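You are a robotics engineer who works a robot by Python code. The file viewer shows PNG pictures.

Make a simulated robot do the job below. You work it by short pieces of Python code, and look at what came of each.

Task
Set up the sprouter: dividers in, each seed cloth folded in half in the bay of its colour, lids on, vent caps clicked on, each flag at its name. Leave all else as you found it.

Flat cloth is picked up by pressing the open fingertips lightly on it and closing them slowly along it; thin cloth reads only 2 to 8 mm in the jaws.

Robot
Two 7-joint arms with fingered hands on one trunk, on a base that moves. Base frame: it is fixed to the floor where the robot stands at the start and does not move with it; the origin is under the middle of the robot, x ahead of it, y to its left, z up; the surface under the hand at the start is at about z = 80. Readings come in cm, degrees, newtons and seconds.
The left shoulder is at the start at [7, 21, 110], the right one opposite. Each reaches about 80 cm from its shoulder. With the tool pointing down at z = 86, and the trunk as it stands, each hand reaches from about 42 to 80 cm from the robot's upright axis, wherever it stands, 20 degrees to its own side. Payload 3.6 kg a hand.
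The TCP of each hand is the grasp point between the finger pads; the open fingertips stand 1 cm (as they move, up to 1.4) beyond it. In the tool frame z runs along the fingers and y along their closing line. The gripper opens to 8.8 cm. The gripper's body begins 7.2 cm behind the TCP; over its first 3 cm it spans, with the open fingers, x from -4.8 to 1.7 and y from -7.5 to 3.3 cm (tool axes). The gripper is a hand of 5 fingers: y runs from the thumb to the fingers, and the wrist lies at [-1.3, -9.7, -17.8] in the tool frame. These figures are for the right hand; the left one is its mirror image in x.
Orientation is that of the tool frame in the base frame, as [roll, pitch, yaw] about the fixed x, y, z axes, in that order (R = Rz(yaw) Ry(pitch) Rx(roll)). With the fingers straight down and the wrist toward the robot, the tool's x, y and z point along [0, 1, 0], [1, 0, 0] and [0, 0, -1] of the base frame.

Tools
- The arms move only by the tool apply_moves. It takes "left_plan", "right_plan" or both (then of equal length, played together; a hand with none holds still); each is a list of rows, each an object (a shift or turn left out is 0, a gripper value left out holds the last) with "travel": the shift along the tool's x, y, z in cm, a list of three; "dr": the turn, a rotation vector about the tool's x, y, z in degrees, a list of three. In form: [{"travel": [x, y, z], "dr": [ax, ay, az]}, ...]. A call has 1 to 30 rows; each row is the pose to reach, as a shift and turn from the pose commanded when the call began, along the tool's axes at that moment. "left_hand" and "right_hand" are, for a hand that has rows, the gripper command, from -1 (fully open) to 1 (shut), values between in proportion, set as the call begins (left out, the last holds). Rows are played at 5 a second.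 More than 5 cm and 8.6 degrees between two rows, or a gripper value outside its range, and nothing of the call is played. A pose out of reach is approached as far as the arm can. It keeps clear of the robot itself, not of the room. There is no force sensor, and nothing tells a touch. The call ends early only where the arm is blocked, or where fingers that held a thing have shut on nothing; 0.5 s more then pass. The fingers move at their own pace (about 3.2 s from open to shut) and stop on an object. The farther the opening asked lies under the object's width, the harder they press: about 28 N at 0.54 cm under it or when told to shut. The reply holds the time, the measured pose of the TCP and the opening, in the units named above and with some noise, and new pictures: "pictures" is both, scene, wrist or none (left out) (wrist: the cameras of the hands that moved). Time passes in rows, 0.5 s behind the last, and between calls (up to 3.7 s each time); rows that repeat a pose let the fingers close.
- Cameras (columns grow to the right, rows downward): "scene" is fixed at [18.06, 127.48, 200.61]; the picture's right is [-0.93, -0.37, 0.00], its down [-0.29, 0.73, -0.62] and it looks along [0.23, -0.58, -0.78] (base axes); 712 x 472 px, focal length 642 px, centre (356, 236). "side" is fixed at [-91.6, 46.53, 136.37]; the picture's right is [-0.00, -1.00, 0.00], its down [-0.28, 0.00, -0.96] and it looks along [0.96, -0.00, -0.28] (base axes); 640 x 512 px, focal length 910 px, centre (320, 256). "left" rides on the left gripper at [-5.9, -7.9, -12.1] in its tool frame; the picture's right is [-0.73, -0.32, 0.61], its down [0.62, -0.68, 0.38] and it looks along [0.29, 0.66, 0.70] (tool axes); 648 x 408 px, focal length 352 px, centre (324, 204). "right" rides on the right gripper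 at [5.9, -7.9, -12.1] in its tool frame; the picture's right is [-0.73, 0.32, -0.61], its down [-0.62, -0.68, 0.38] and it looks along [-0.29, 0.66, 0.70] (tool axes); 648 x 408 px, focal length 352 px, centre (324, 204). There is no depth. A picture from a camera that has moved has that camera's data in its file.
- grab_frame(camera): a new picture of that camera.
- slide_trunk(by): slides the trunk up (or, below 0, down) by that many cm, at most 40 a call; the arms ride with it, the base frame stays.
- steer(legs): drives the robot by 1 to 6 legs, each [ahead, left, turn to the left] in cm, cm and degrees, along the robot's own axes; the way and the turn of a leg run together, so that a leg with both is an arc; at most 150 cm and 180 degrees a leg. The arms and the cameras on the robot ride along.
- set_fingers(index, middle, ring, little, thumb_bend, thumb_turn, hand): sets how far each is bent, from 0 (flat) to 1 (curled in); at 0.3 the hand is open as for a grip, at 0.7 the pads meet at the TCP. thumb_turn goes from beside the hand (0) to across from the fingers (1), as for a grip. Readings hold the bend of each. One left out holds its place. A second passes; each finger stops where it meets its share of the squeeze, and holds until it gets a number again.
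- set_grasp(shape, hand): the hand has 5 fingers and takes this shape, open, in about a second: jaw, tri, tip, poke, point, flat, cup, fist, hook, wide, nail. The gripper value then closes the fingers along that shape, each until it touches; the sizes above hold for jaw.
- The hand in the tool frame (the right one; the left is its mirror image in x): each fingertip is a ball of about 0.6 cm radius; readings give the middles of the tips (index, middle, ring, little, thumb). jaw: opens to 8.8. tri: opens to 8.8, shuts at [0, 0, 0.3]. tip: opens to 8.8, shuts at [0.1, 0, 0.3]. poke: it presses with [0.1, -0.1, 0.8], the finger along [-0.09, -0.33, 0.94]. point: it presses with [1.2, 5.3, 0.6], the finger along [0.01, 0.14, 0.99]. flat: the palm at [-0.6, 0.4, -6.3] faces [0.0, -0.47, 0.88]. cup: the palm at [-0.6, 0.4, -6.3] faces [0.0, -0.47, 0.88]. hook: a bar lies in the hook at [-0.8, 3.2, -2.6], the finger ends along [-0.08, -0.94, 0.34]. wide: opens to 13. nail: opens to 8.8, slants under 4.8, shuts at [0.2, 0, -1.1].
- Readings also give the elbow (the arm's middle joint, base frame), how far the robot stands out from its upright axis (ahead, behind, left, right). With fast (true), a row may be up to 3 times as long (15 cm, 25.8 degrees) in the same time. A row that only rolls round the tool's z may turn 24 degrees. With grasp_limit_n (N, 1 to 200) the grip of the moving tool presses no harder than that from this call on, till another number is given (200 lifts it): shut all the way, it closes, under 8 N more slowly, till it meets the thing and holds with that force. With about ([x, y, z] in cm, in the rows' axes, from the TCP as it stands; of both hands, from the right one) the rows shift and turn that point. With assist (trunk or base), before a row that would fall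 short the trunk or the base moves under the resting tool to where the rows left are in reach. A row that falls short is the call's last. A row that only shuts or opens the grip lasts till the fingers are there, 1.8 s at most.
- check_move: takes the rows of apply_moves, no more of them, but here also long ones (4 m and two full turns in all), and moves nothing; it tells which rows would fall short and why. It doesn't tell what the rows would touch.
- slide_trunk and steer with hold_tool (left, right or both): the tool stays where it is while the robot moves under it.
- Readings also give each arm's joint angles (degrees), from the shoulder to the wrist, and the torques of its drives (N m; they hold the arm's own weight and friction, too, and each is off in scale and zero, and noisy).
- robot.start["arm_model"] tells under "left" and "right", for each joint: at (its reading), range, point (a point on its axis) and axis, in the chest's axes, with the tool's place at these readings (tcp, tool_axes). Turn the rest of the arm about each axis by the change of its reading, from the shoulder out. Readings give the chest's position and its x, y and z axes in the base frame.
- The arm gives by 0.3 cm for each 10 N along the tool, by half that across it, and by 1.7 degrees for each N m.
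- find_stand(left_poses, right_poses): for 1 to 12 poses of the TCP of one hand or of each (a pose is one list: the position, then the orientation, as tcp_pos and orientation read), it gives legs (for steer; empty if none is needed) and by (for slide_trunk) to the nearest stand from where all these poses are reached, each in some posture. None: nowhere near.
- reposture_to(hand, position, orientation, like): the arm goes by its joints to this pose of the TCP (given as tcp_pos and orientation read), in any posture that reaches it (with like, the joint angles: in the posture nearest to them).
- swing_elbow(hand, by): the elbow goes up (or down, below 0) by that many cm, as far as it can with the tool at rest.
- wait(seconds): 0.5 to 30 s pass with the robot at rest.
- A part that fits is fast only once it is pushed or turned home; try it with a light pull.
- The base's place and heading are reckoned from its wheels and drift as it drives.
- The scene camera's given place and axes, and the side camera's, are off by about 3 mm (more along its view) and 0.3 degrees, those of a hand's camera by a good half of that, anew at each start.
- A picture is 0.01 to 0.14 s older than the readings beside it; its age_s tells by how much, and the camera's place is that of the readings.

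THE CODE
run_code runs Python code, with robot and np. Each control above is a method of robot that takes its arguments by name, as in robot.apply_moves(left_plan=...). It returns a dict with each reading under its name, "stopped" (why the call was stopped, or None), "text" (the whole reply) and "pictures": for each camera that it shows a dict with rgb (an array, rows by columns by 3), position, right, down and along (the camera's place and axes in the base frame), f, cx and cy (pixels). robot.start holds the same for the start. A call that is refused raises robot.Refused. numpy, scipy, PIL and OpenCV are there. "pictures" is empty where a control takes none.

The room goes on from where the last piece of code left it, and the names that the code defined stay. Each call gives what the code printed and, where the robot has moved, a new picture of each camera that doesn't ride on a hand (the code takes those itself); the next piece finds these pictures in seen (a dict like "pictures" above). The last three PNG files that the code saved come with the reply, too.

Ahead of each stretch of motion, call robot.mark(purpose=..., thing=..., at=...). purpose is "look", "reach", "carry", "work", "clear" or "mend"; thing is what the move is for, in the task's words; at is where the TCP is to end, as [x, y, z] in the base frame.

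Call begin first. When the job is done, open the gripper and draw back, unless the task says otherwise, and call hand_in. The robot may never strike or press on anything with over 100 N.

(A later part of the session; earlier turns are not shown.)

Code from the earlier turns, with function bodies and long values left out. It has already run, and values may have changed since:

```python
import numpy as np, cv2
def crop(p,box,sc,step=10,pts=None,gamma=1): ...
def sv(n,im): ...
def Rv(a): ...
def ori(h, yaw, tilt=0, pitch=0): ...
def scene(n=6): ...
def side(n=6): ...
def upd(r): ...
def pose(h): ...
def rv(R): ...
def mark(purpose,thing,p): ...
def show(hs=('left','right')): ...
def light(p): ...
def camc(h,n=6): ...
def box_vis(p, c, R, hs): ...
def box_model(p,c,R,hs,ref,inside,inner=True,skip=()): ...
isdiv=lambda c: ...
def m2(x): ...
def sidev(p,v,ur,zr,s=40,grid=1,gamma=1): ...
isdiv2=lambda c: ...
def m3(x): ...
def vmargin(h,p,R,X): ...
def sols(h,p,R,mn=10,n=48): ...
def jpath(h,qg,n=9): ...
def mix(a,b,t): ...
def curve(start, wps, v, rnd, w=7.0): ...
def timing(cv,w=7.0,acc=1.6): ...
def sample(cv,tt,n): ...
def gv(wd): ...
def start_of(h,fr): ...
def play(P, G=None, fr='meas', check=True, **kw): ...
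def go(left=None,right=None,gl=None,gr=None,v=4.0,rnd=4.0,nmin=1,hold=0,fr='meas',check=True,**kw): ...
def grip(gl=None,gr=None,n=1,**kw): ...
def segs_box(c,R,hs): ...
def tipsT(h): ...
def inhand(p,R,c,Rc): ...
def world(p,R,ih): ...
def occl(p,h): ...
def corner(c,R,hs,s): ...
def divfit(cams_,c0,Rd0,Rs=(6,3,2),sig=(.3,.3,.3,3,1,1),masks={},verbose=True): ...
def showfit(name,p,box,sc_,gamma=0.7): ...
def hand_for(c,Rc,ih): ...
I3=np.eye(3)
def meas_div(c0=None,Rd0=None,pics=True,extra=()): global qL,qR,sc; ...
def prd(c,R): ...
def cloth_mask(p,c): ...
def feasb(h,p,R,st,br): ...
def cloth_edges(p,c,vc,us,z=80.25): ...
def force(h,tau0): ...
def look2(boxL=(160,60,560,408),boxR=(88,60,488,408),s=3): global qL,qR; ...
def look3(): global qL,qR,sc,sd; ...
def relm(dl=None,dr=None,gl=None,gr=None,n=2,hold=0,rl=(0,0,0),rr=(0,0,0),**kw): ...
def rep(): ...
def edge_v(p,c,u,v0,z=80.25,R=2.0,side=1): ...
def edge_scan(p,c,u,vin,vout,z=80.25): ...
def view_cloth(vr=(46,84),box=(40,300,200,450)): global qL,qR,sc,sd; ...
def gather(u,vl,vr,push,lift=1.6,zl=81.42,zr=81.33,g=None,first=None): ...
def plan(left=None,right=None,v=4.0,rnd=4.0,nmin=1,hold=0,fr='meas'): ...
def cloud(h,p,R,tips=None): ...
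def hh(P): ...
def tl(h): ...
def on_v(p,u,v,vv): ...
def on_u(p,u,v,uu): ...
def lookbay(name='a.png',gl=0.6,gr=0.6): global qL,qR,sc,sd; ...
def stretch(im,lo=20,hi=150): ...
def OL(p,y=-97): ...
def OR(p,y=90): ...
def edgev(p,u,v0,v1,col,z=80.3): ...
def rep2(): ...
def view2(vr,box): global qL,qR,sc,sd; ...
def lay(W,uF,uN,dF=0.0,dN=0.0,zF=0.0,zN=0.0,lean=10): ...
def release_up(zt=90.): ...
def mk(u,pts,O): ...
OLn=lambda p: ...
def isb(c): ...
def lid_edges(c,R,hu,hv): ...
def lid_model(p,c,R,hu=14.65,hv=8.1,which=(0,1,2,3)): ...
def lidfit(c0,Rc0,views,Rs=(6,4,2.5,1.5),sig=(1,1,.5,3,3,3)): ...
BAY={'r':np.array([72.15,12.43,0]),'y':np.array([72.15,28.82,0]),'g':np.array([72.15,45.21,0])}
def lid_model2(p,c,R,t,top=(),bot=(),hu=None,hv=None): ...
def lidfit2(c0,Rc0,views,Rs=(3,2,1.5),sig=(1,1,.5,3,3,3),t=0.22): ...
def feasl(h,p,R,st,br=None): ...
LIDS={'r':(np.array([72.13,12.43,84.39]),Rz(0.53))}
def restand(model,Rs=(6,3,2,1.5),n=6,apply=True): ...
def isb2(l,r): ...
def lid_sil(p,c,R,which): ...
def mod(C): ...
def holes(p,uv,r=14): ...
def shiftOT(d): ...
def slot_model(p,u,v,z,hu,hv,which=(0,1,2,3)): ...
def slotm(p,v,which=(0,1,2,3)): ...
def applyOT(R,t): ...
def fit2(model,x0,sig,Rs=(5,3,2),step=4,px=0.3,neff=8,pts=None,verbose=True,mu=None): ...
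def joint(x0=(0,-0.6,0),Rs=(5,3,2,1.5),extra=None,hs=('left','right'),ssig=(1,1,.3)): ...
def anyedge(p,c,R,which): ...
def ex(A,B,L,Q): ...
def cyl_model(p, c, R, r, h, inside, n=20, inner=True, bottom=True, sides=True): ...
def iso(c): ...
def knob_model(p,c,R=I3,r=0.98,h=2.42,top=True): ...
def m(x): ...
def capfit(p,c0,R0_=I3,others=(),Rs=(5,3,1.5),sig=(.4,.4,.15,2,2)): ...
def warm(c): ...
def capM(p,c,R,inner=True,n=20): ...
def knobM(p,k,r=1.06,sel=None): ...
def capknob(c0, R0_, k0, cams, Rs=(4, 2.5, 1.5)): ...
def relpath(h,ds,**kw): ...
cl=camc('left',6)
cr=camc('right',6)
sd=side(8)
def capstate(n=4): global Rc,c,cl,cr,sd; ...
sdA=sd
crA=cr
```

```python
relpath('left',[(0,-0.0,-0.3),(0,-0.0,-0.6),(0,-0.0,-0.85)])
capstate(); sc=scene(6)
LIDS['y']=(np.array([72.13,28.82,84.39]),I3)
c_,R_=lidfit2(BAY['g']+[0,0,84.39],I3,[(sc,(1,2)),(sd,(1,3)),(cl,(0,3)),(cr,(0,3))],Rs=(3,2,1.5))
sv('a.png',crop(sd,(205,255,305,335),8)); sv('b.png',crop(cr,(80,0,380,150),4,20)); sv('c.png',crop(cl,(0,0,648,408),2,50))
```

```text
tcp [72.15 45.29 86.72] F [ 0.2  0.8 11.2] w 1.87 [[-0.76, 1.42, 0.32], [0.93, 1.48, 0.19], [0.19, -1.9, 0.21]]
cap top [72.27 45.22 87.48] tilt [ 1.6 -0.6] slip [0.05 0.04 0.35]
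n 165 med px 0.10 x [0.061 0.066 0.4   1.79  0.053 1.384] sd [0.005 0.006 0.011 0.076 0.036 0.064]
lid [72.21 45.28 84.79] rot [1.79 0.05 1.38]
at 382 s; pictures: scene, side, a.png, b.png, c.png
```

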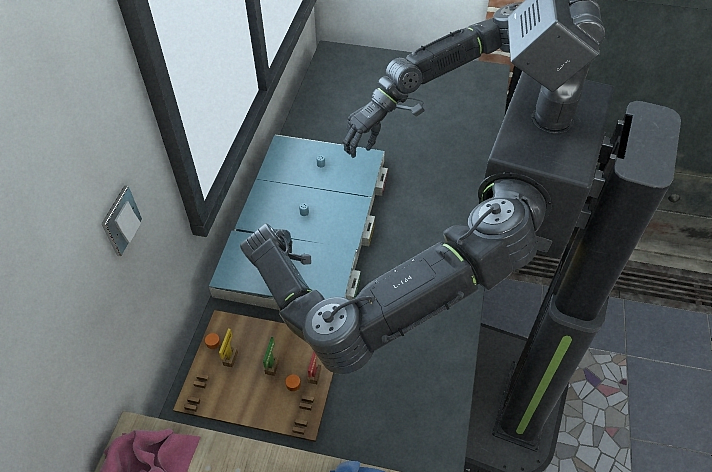

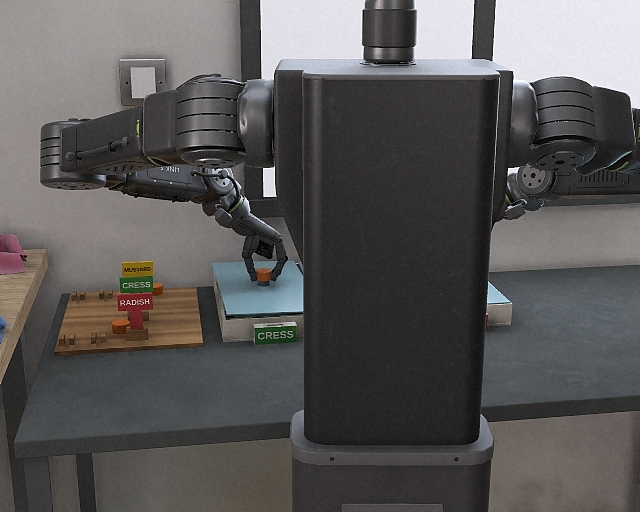

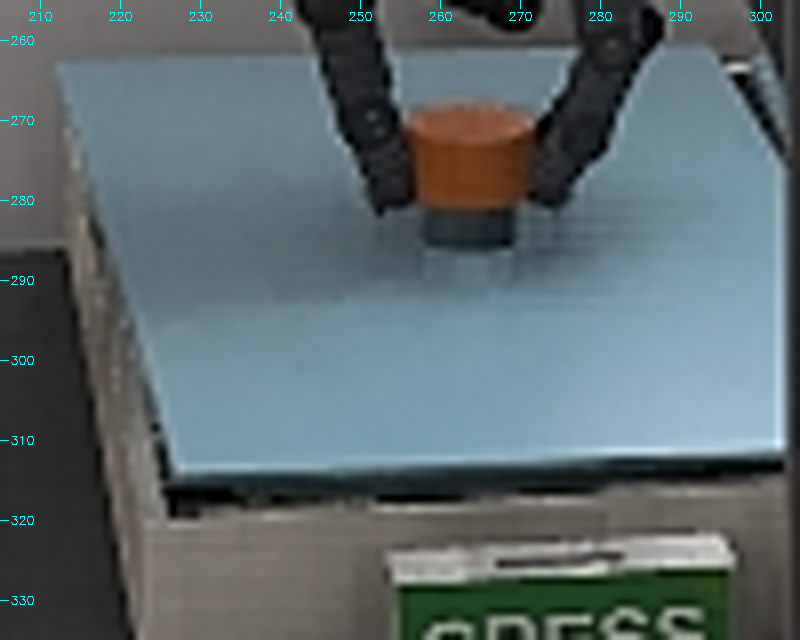

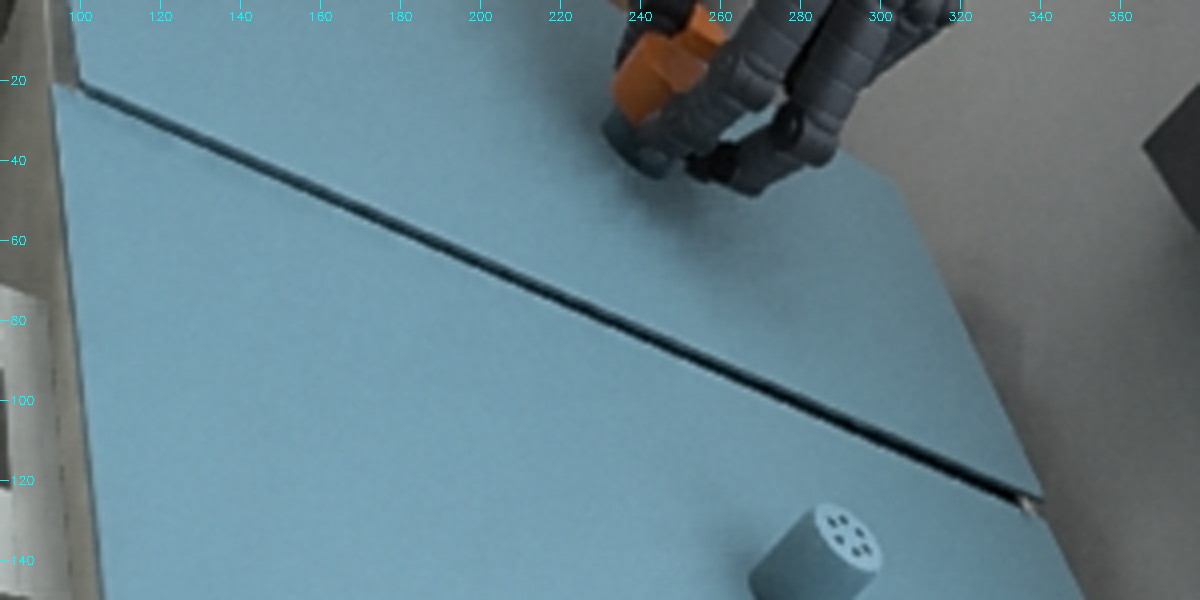

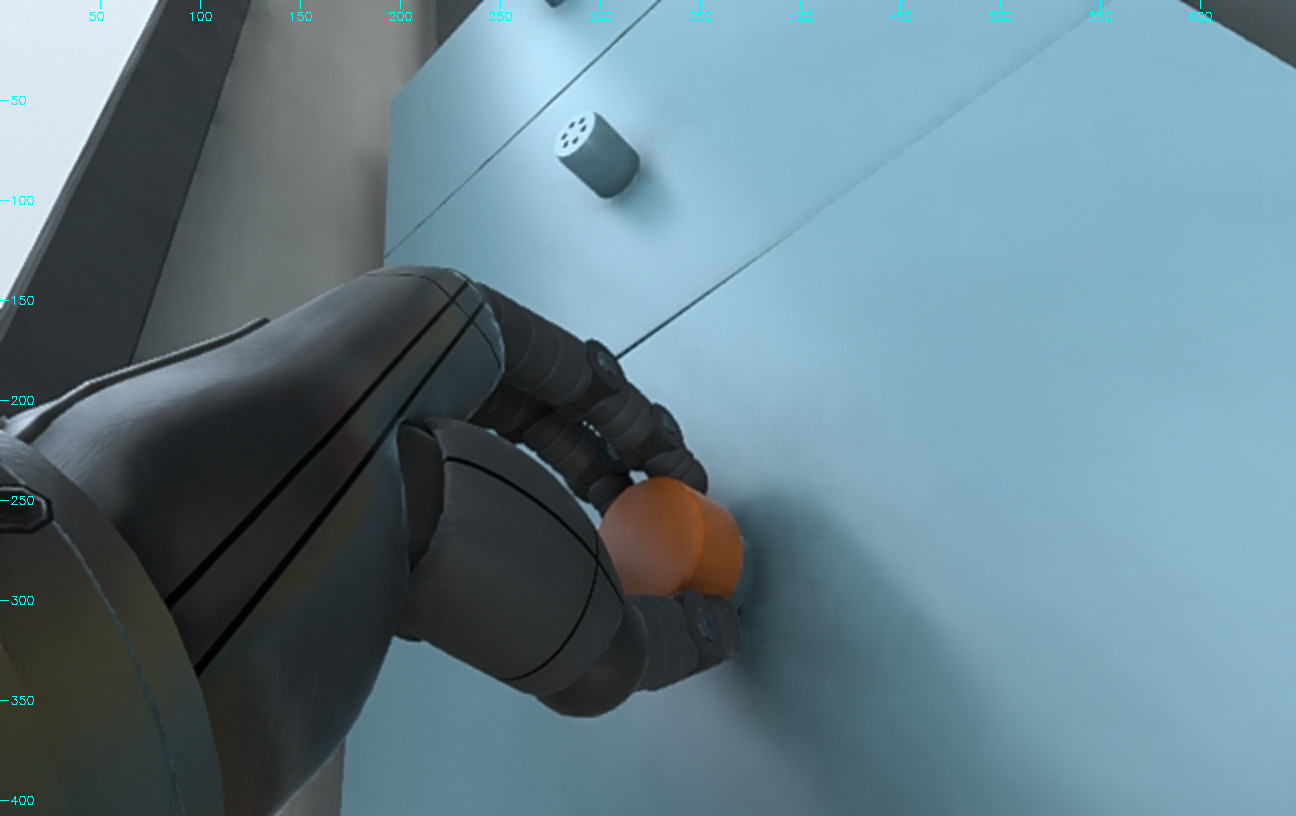

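```python
def relpose(h,rows,**kw):
    # rows: (shift, rotation vector) in the table frame, from the commanded pose
    R=pose(h)[1]; r=upd(robot.apply_moves(**{h+'_plan':[{'travel':(R.T@np.array(d,float)).tolist(),'dr':(R.T@np.array(w,float)).tolist()} for d,w in rows]},**kw))
    if r['stopped']: print('STOPPED',r['stopped'])
    return r
mark('mend','lid',pose('left')[0])
relpose('left',[((0,0,0.5),(0,0,0)),((0,0,0.9),(0,0,-0.3)),((-0.04,0,0.9),(-1,0.3,-1.5))])
capstate(); sc=scene(6)
c_,R_=lidfit2(BAY['g']+[0,0,84.95],I3,[(sc,(1,2)),(sd,(1,3)),(cl,(0,3)),(cr,(3,),(0,))],Rs=(5,3,2,1.5))
showfit('a.png',sd,(205,255,305,335),8); showfit('b.png',cr,(80,0,380,150),4); showfit('c.png',cl,(0,0,648,408),2)
```

```text
tcp [72.05 45.31 87.  ] F [ 1.2 -1.6 -2.8] w 1.8 [[-0.79, 1.42, 0.22], [0.91, 1.53, 0.31], [0.19, -1.91, 0.27]]
cap top [72.21 45.21 87.6 ] tilt [ 0.8 -0.7] slip [0.09 0.01 0.18]
n 165 med px 0.15 x [ 0.035  0.128 -0.033  0.233  0.349 -1.796] sd [0.007 0.013 0.013 0.108 0.04  0.069]
lid [72.19 45.34 84.92] rot [ 0.23  0.35 -1.8 ]
at 383 s; pictures: scene, side, a.png, b.png, c.png
```

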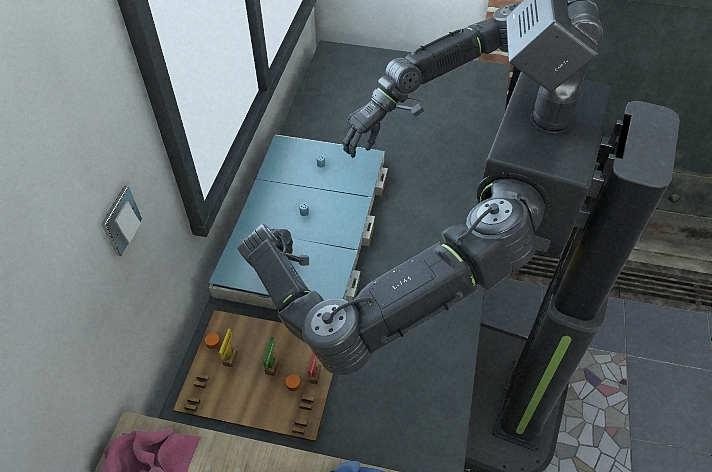

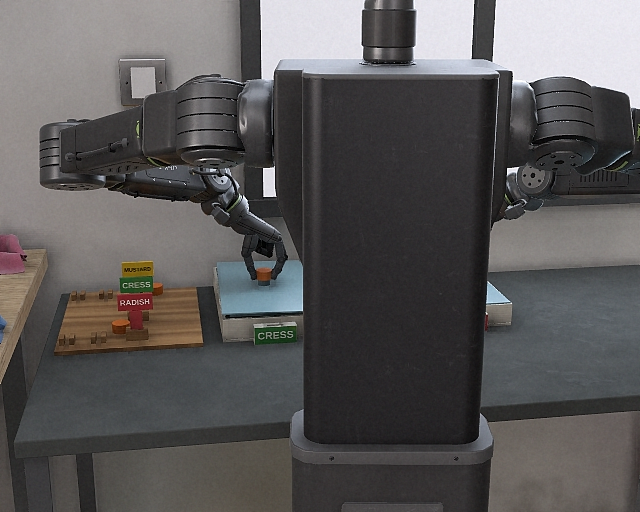

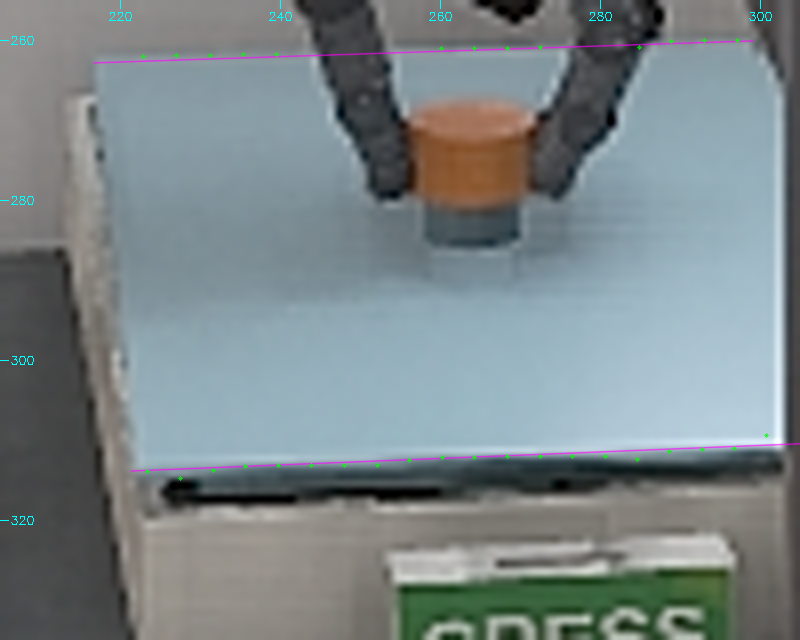

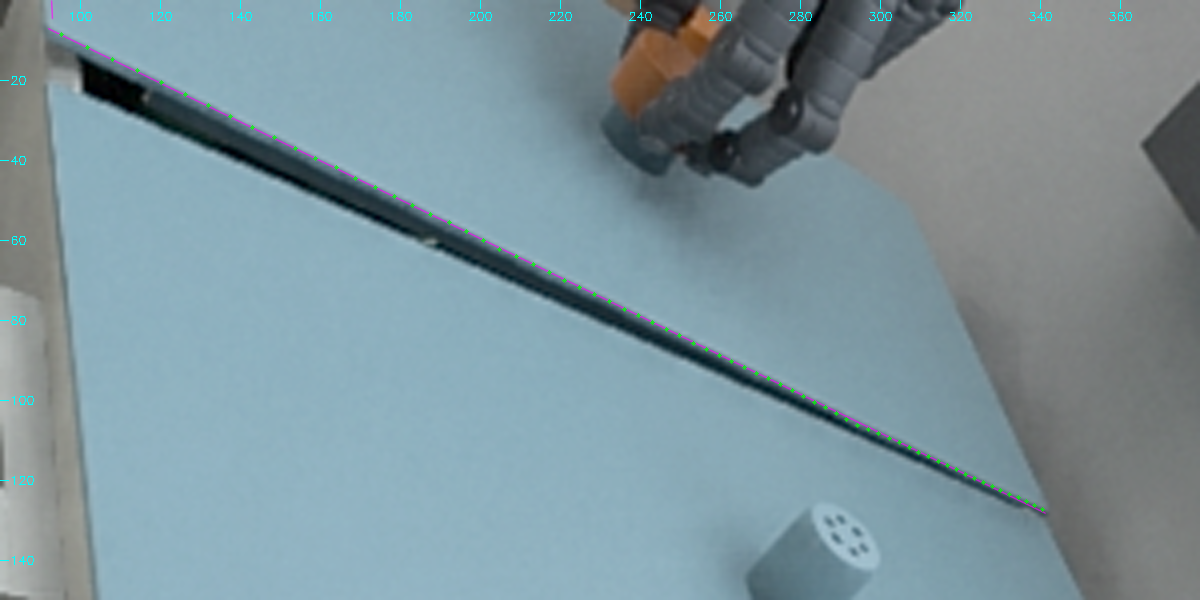

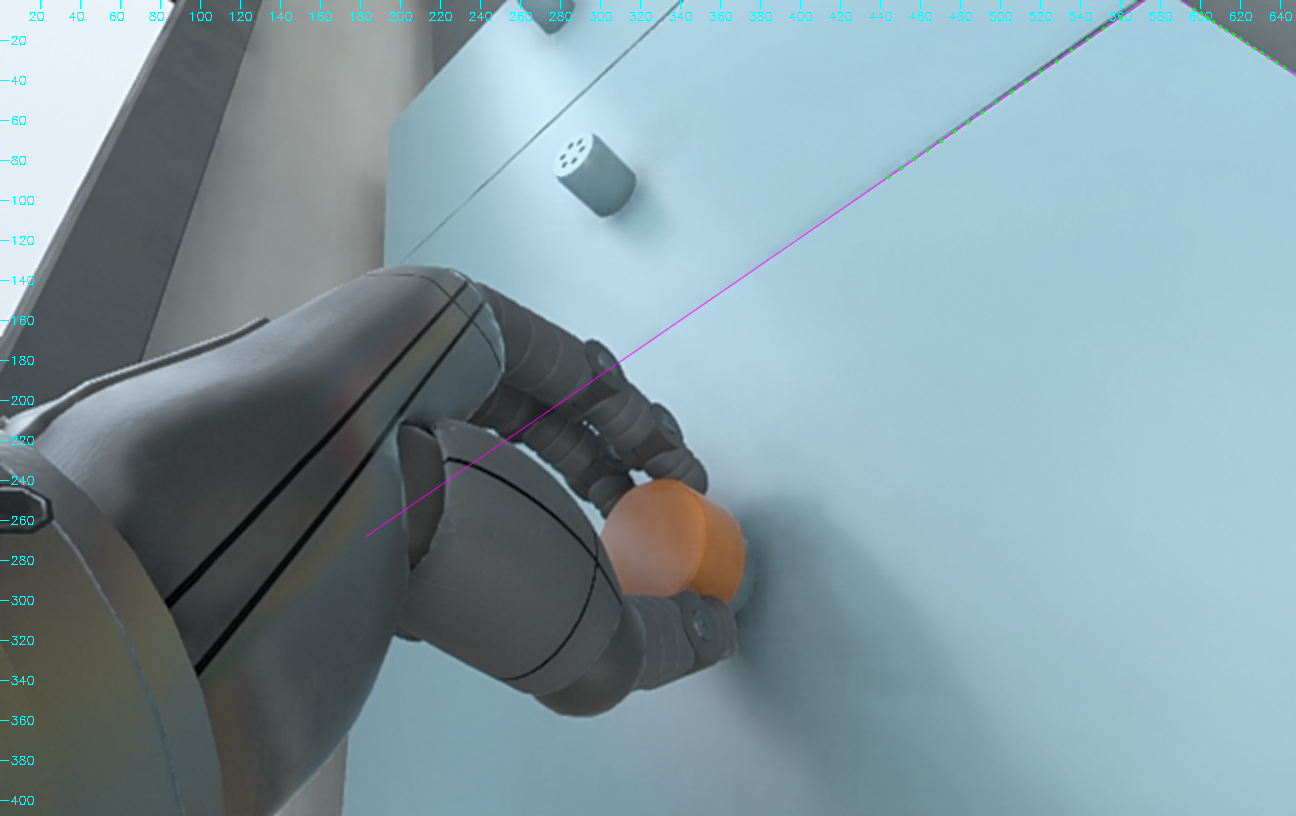

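```python
def glid(z,show_=False):
    global cl,cr,sd,sc
    cl=camc('left',3); cr=camc('right',3); sd=side(3); sc=scene(3)
    return lidfit2(BAY['g']+[0,0,z],I3,[(sc,(1,2)),(sd,(1,3)),(cl,(3,)),(cr,(3,),(0,))],Rs=(5,3,2,1.5))
c_,R_=glid(84.92); w=-rv(R_); d=(BAY['g']+[0,0.05,0]-c_)*[1,1,0]; print(w,d)
w[:2]*=0.5
relpose('left',[(d*f,w*f) for f in (0.3,0.65,1.0)])
c_,R_=glid(84.92)
if abs(rv(R_)[2])<0.55:
    relpath('left',[(0,0,-0.25),(0,0,-0.5),(0,0,-0.72)])
    capstate(); c_,R_=lidfit2(BAY['g']+[0,0,84.39],I3,[(sc,(1,2)),(sd,(1,3)),(cl,(0,3)),(cr,(0,3))],Rs=(3,2,1.5))
sv('a.png',crop(sd,(205,255,305,335),8)); sv('b.png',crop(cr,(80,0,380,150),4,20)); sv('c.png',crop(cl,(0,0,648,408),2,50))
```

```text
n 148 med px 0.14 x [ 0.03   0.185  0.003  0.507  0.236 -1.989] sd [0.009 0.035 0.011 0.172 0.046 0.093]
lid [72.18 45.4  84.92] rot [ 0.51  0.24 -1.99]
[-0.50741519 -0.23603929  1.98944493] [-0.03030558 -0.13500569 -0.        ]
n 151 med px 0.16 x [ 0.142  0.096 -0.007 -0.131 -0.496  0.81 ] sd [0.01  0.035 0.012 0.168 0.049 0.093]
lid [72.29 45.31 84.91] rot [-0.13 -0.5   0.81]
at 384 s; pictures: scene, side, a.png, b.png, c.png
```

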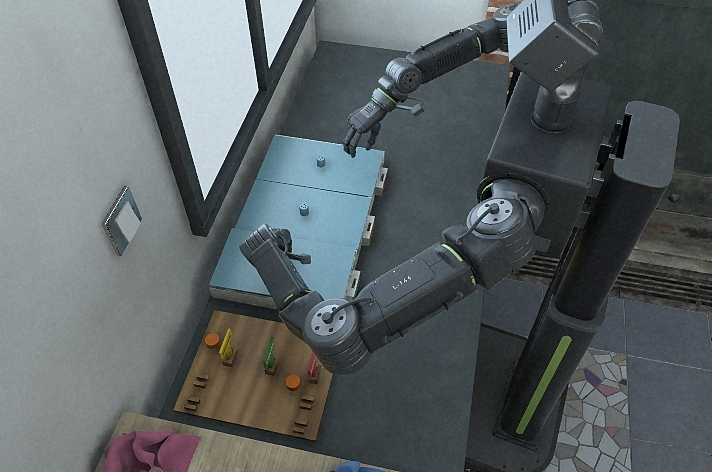

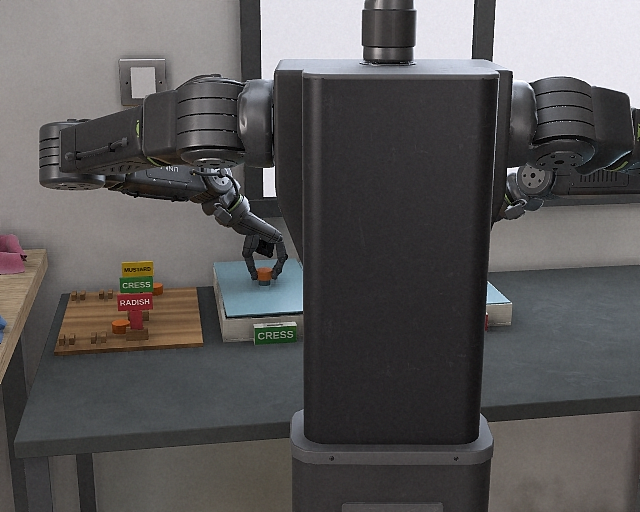

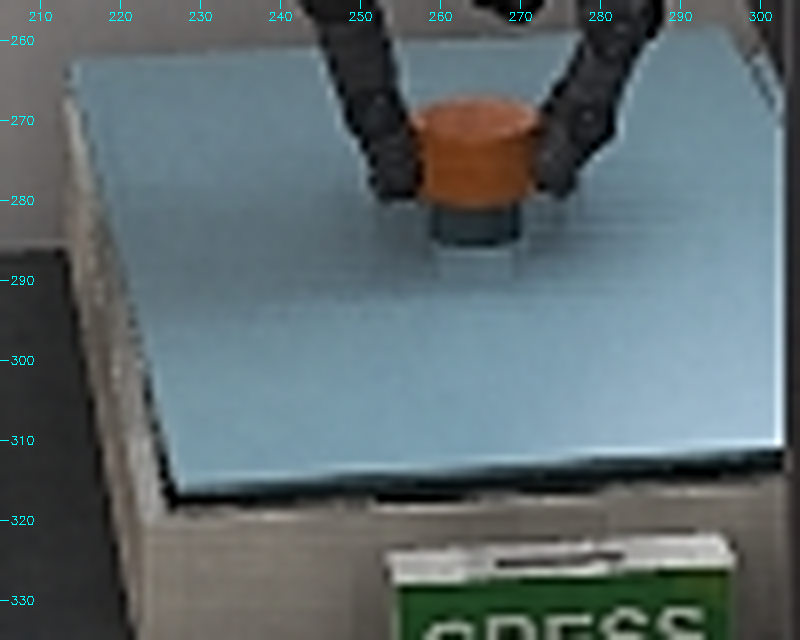

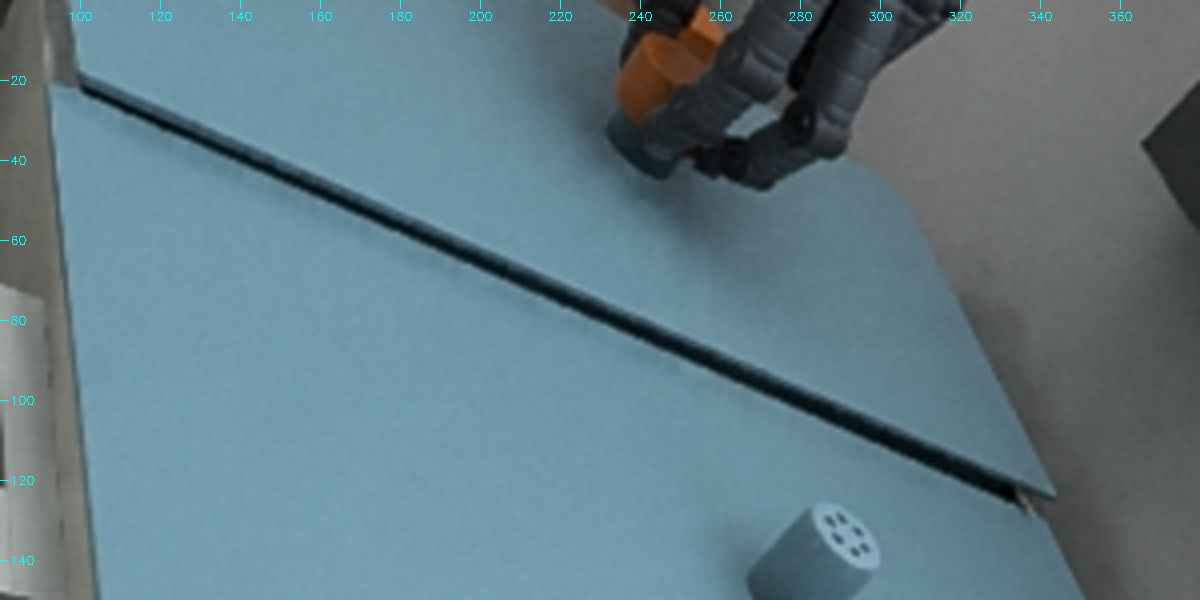

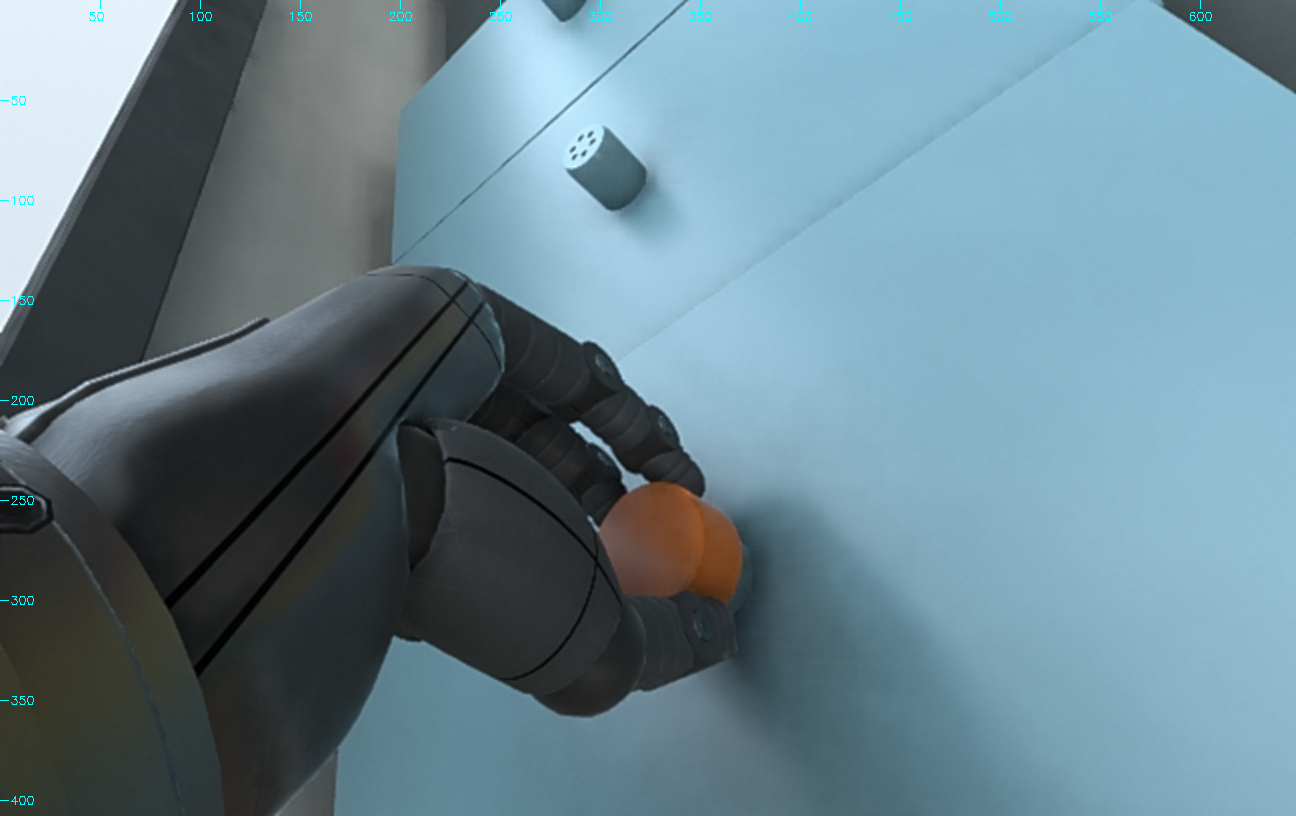

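```python
for i in range(6):
    cl=camc('left',1); cr=camc('right',1); sd=side(1)
    def m(x):
        c=BAY['g']+[0,0,84.92]+x[:3]; R=Rv(x[3:]); return lid_model2(sd,c,R,.22,(1,3))+lid_model2(cl,c,R,.22,(3,))+lid_model2(cr,c,R,.22,(3,),(0,))
    x=fit2(m,np.zeros(6),sig=(.2,.1,.1,1,1,3),Rs=(5,3,1.5),verbose=False); print(np.round(x,2))
```

```text
[ 0.11  0.18 -0.02  0.11 -0.58  0.77]
[ 0.11  0.18 -0.02  0.11 -0.59  0.77]
[ 0.11  0.18 -0.02  0.11 -0.58  0.78]
[ 0.11  0.18 -0.03  0.09 -0.58  0.77]
[ 0.11  0.18 -0.02  0.11 -0.58  0.78]
[ 0.11  0.18 -0.02  0.11 -0.58  0.78]
at 384 s; pictures: none, as the robot has not moved
```

```python
mark('mend','lid',pose('left')[0]-[0,0,.7])
relpose('left',[((-0.08,-0.04,-0.1),(0,0.2,-0.5)),((-0.11,-0.05,-0.4),(0,0.3,-0.7)),((-0.11,-0.05,-0.72),(0,0.3,-0.7))])
capstate(); sc=scene(6); c_,R_=lidfit2(BAY['g']+[0,0,84.39],I3,[(sc,(1,2)),(sd,(1,3)),(cl,(0,3)),(cr,(0,3))],Rs=(3,2,1.5))
sv('a.png',crop(sd,(205,255,305,335),8)); sv('b.png',crop(cr,(80,0,380,150),4,20)); sv('c.png',crop(cl,(0,0,648,408),2,50))
```

```text
tcp [71.94 45.13 86.49] F [-0.   0.6  2.4] w 1.87 [[-0.53, 1.31, 0.29], [1.11, 1.44, 0.15], [0.28, -1.9, 0.18]]
cap top [72.16 44.89 86.85] tilt [-6.  12.2] slip [ 0.15 -0.13 -0.06]
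n 150 med px 0.10 x [ 0.033 -0.131  0.067 -0.702 -0.091  0.769] sd [0.009 0.032 0.011 0.116 0.042 0.072]
lid [72.18 45.08 84.46] rot [-0.7  -0.09  0.77]
at 385 s; pictures: scene, side, a.png, b.png, c.png
```

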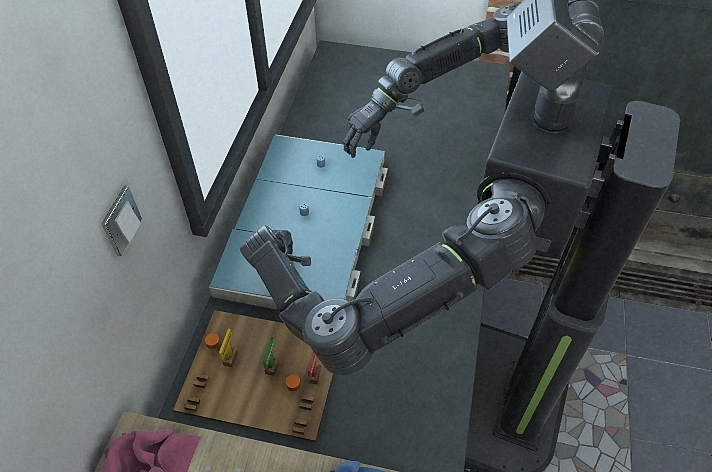

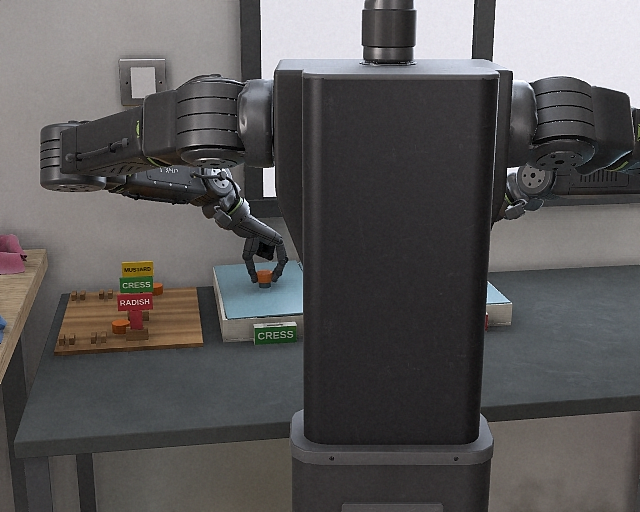

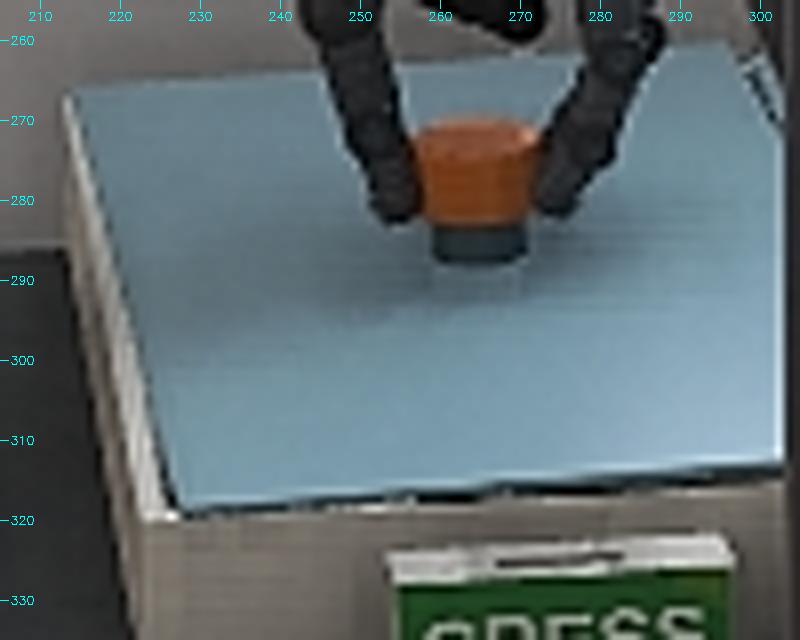

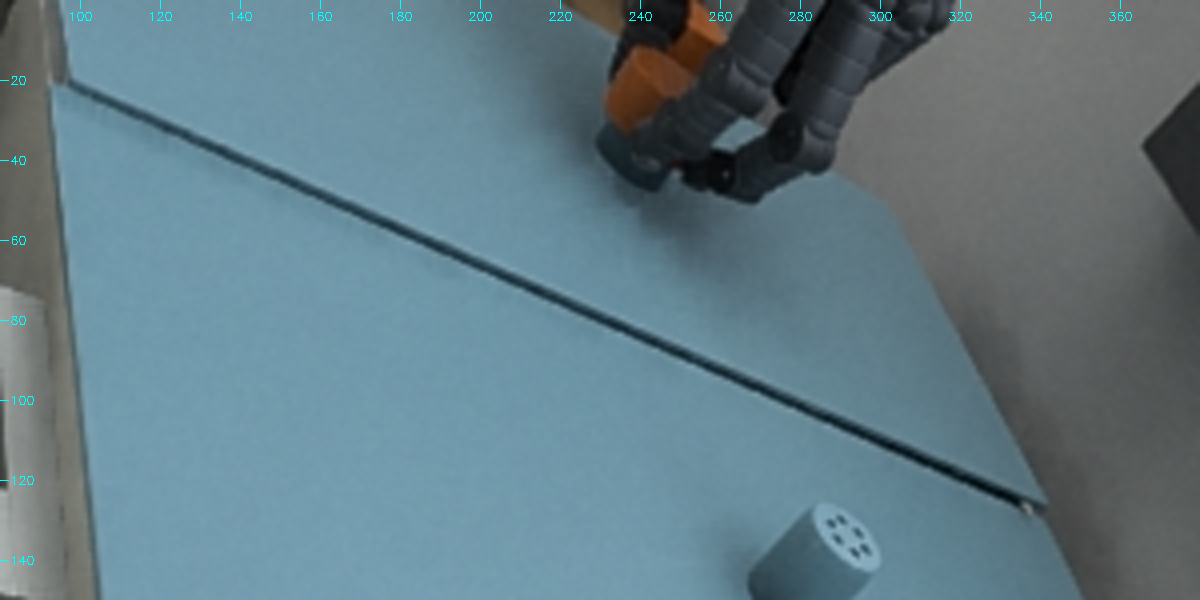

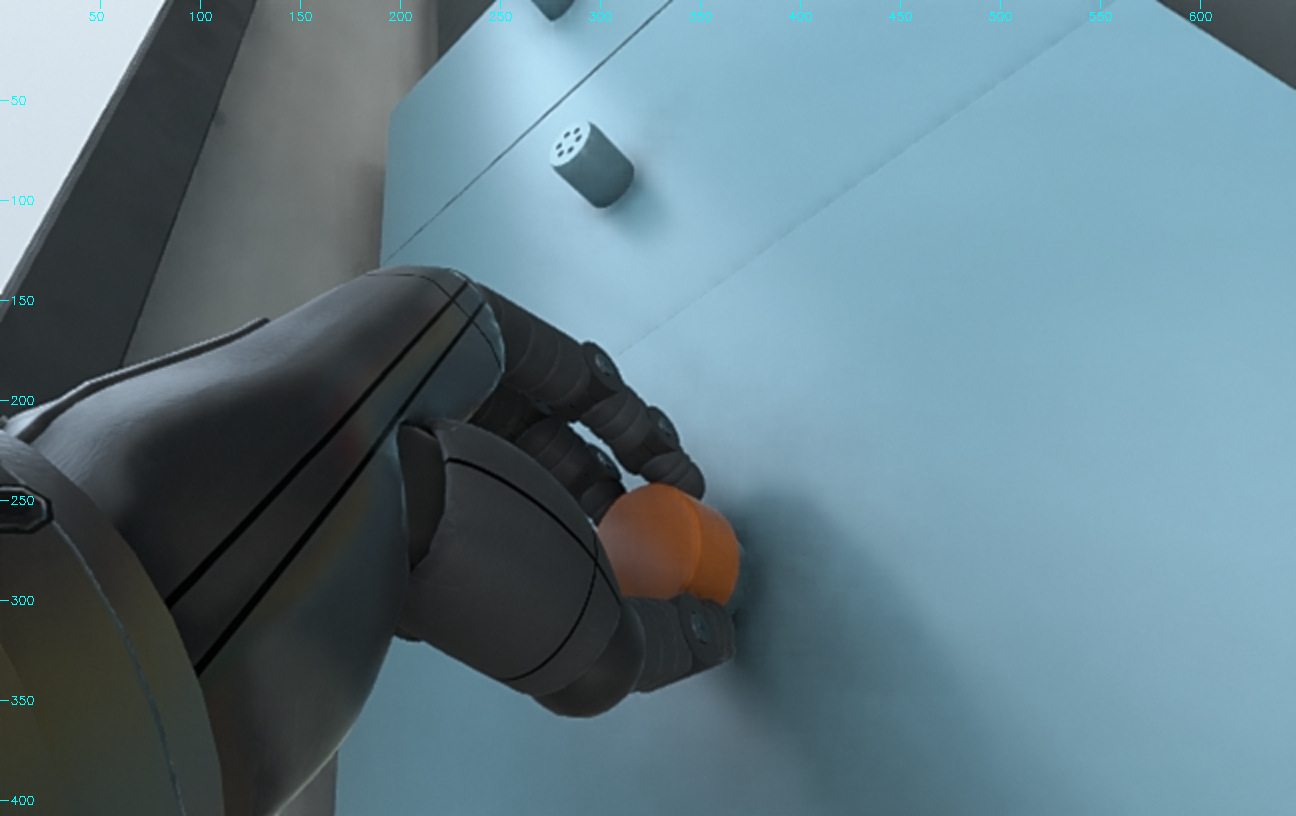

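```python
mark('mend','lid',pose('left')[0]+[0,.28,-.15])
relpose('left',[((0,0.12,0.05),(0,0,-0.4)),((-0.02,0.26,0.0),(0,0,-0.9)),((-0.02,0.27,-0.18),(0,0,-0.9))],left_hand=1,grasp_limit_n=12)
capstate(); sc=scene(6); c_,R_=lidfit2(BAY['g']+[0,0,84.39],I3,[(sc,(1,2)),(sd,(1,3)),(cl,(0,3)),(cr,(0,3))],Rs=(3,2,1.5))
sv('a.png',crop(sd,(205,255,305,335),8)); sv('b.png',crop(cr,(80,0,380,150),4,20)); sv('c.png',crop(cl,(0,0,648,408),2,50))
```

```text
tcp [71.93 45.29 86.33] F [ 1.5 -1.6  2.9] w 1.94 [[-0.82, 1.26, 0.31], [0.66, 1.57, 0.34], [0.31, -2.04, 0.26]]
cap top [72.08 45.25 86.98] tilt [-0.4 -0.6] slip [0.07 0.06 0.24]
n 178 med px 0.09 x [ 0.013  0.037 -0.097 -0.219 -0.145 -0.429] sd [0.03  0.005 0.014 0.101 0.024 0.036]
lid [72.16 45.25 84.29] rot [-0.22 -0.14 -0.43]
at 386 s; pictures: scene, side, a.png, b.png, c.png
```

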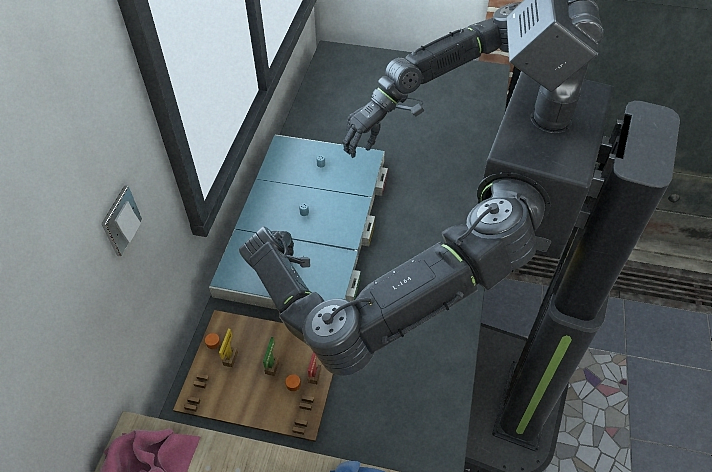

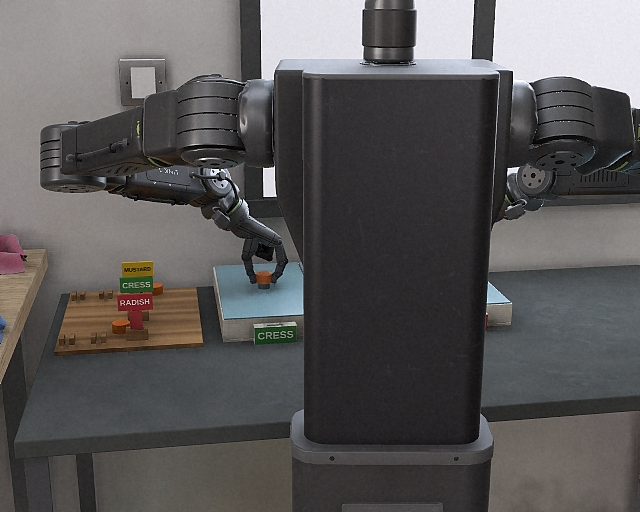

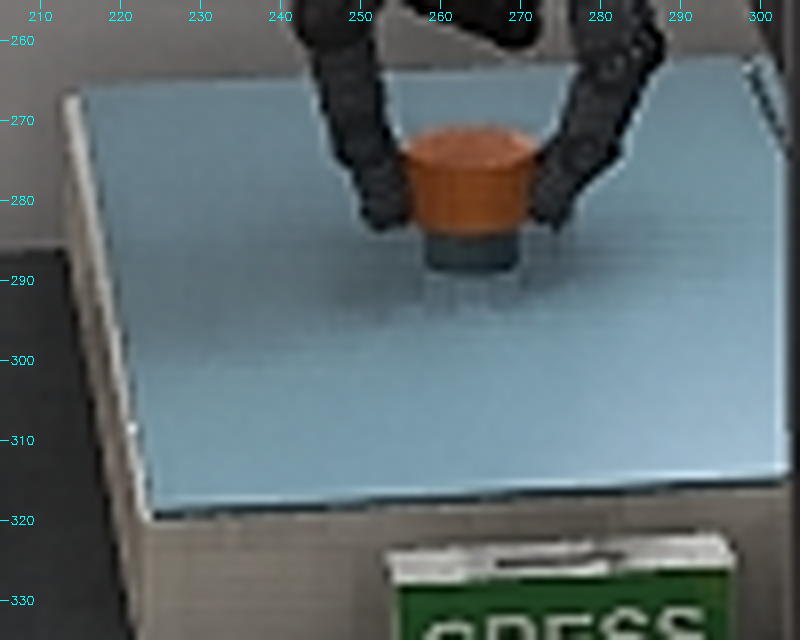

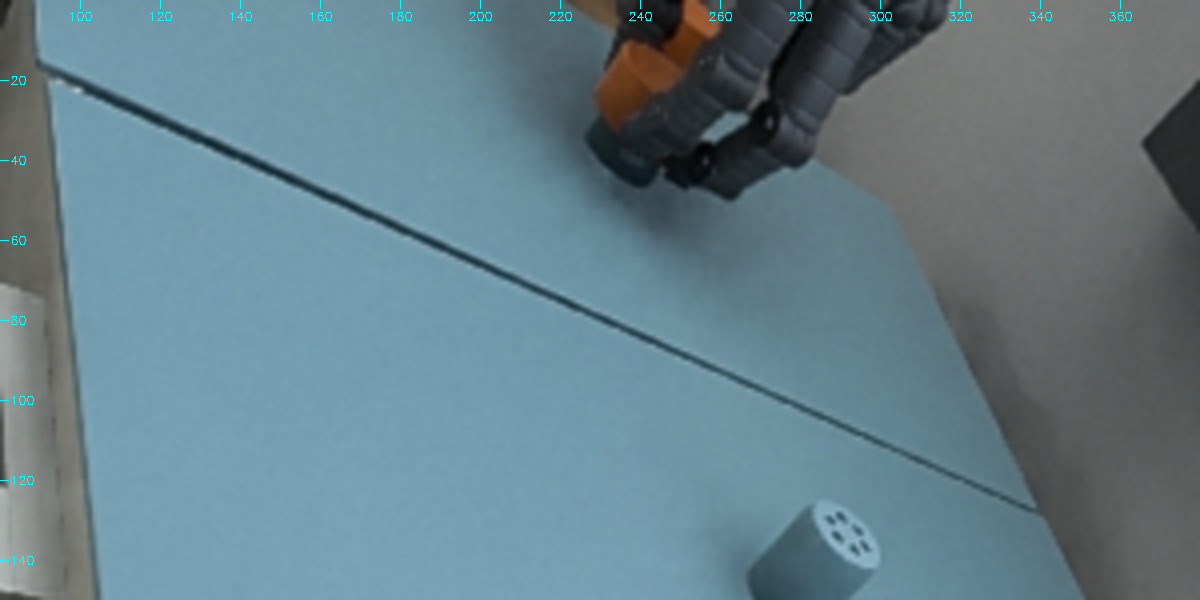

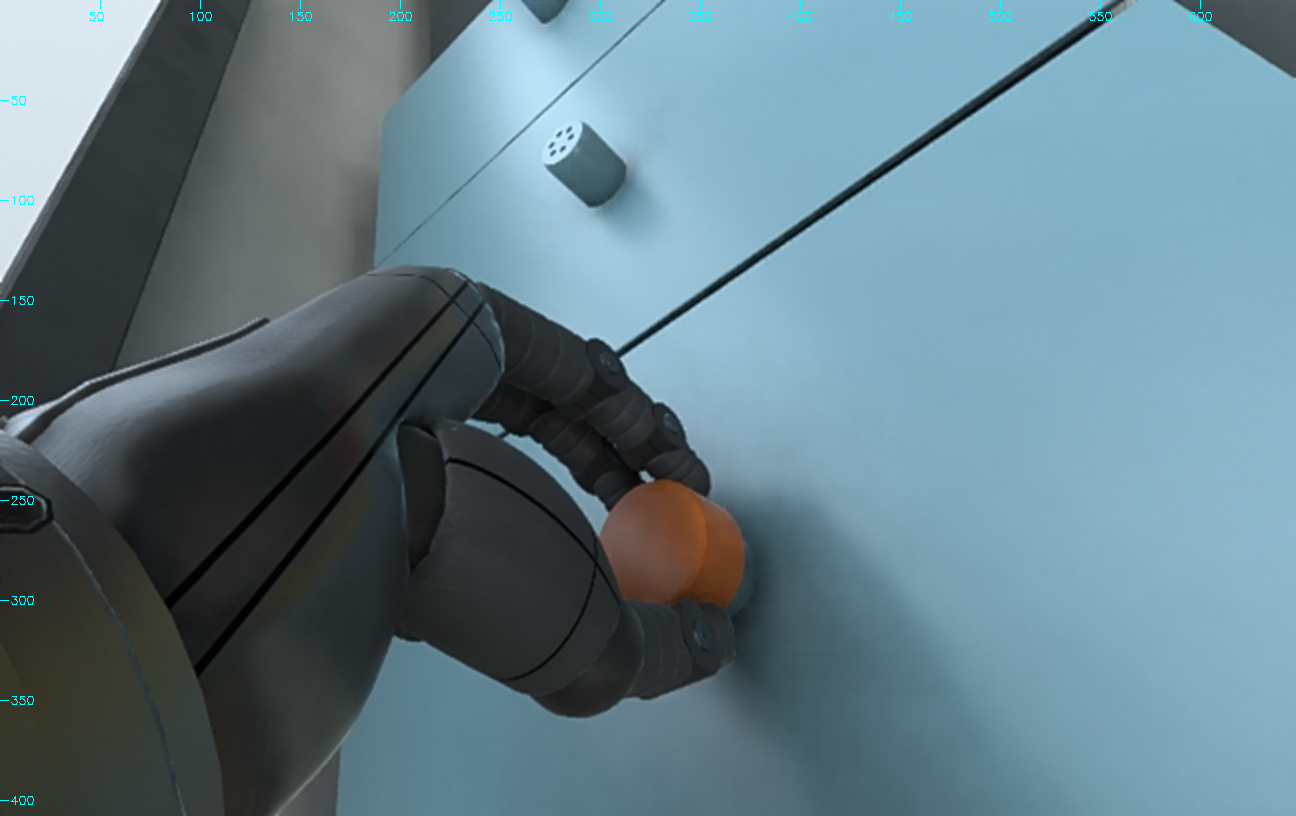

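```python
mark('clear','vent cap',pose('left')[0]+[0,0,5])
grip(gl=gv(4.3),n=2)
l0,Rl0=pose('left'); RC=ori('left',-69); pc=np.array([82.42,64.86,81.95])
mark('reach','vent cap',pc)
go(left=[(l0+[0,0,5.6],Rl0,1.8),(pc+[0,0,10.2],RC,3),(pc+[0,0,4.0],RC,1.7)],v=3,rnd=2.5)
show(('left',))
cl=camc('left',4); cr=camc('right',4); sd=side(6); sc=scene(6)
c,Rc=capfit(cl,pc+[0,0,0.4],sig=(.5,.5,.03,.2,.2),Rs=(8,4,2))
showfit('a.png',cl,(0,0,648,408),2); sv('b.png',crop(sd,(100,200,320,350),5)); sv('c.png',crop(cr,(80,0,380,150),4,20))
```

```text
t 391.6 stopped None stand [ 19.03  36.32  -9.67 120.42]
left [82.52 64.93 85.87] y [ 0.359 -0.933  0.007] z [ 0.001 -0.007 -1.   ] w 4.36 q [65.1, 52.9, -78.6, 50.4, -57.8, 60.5, 102.1] elb [ 52.  75. 112.]
cap top [82.547 64.888 82.413] bottom [82.543 64.888 80.873] tilt [-0.   0.2] sd [0.01 0.01 0.02 0.16 0.16]
at 392 s; pictures: scene, side, a.png, b.png, c.png
```

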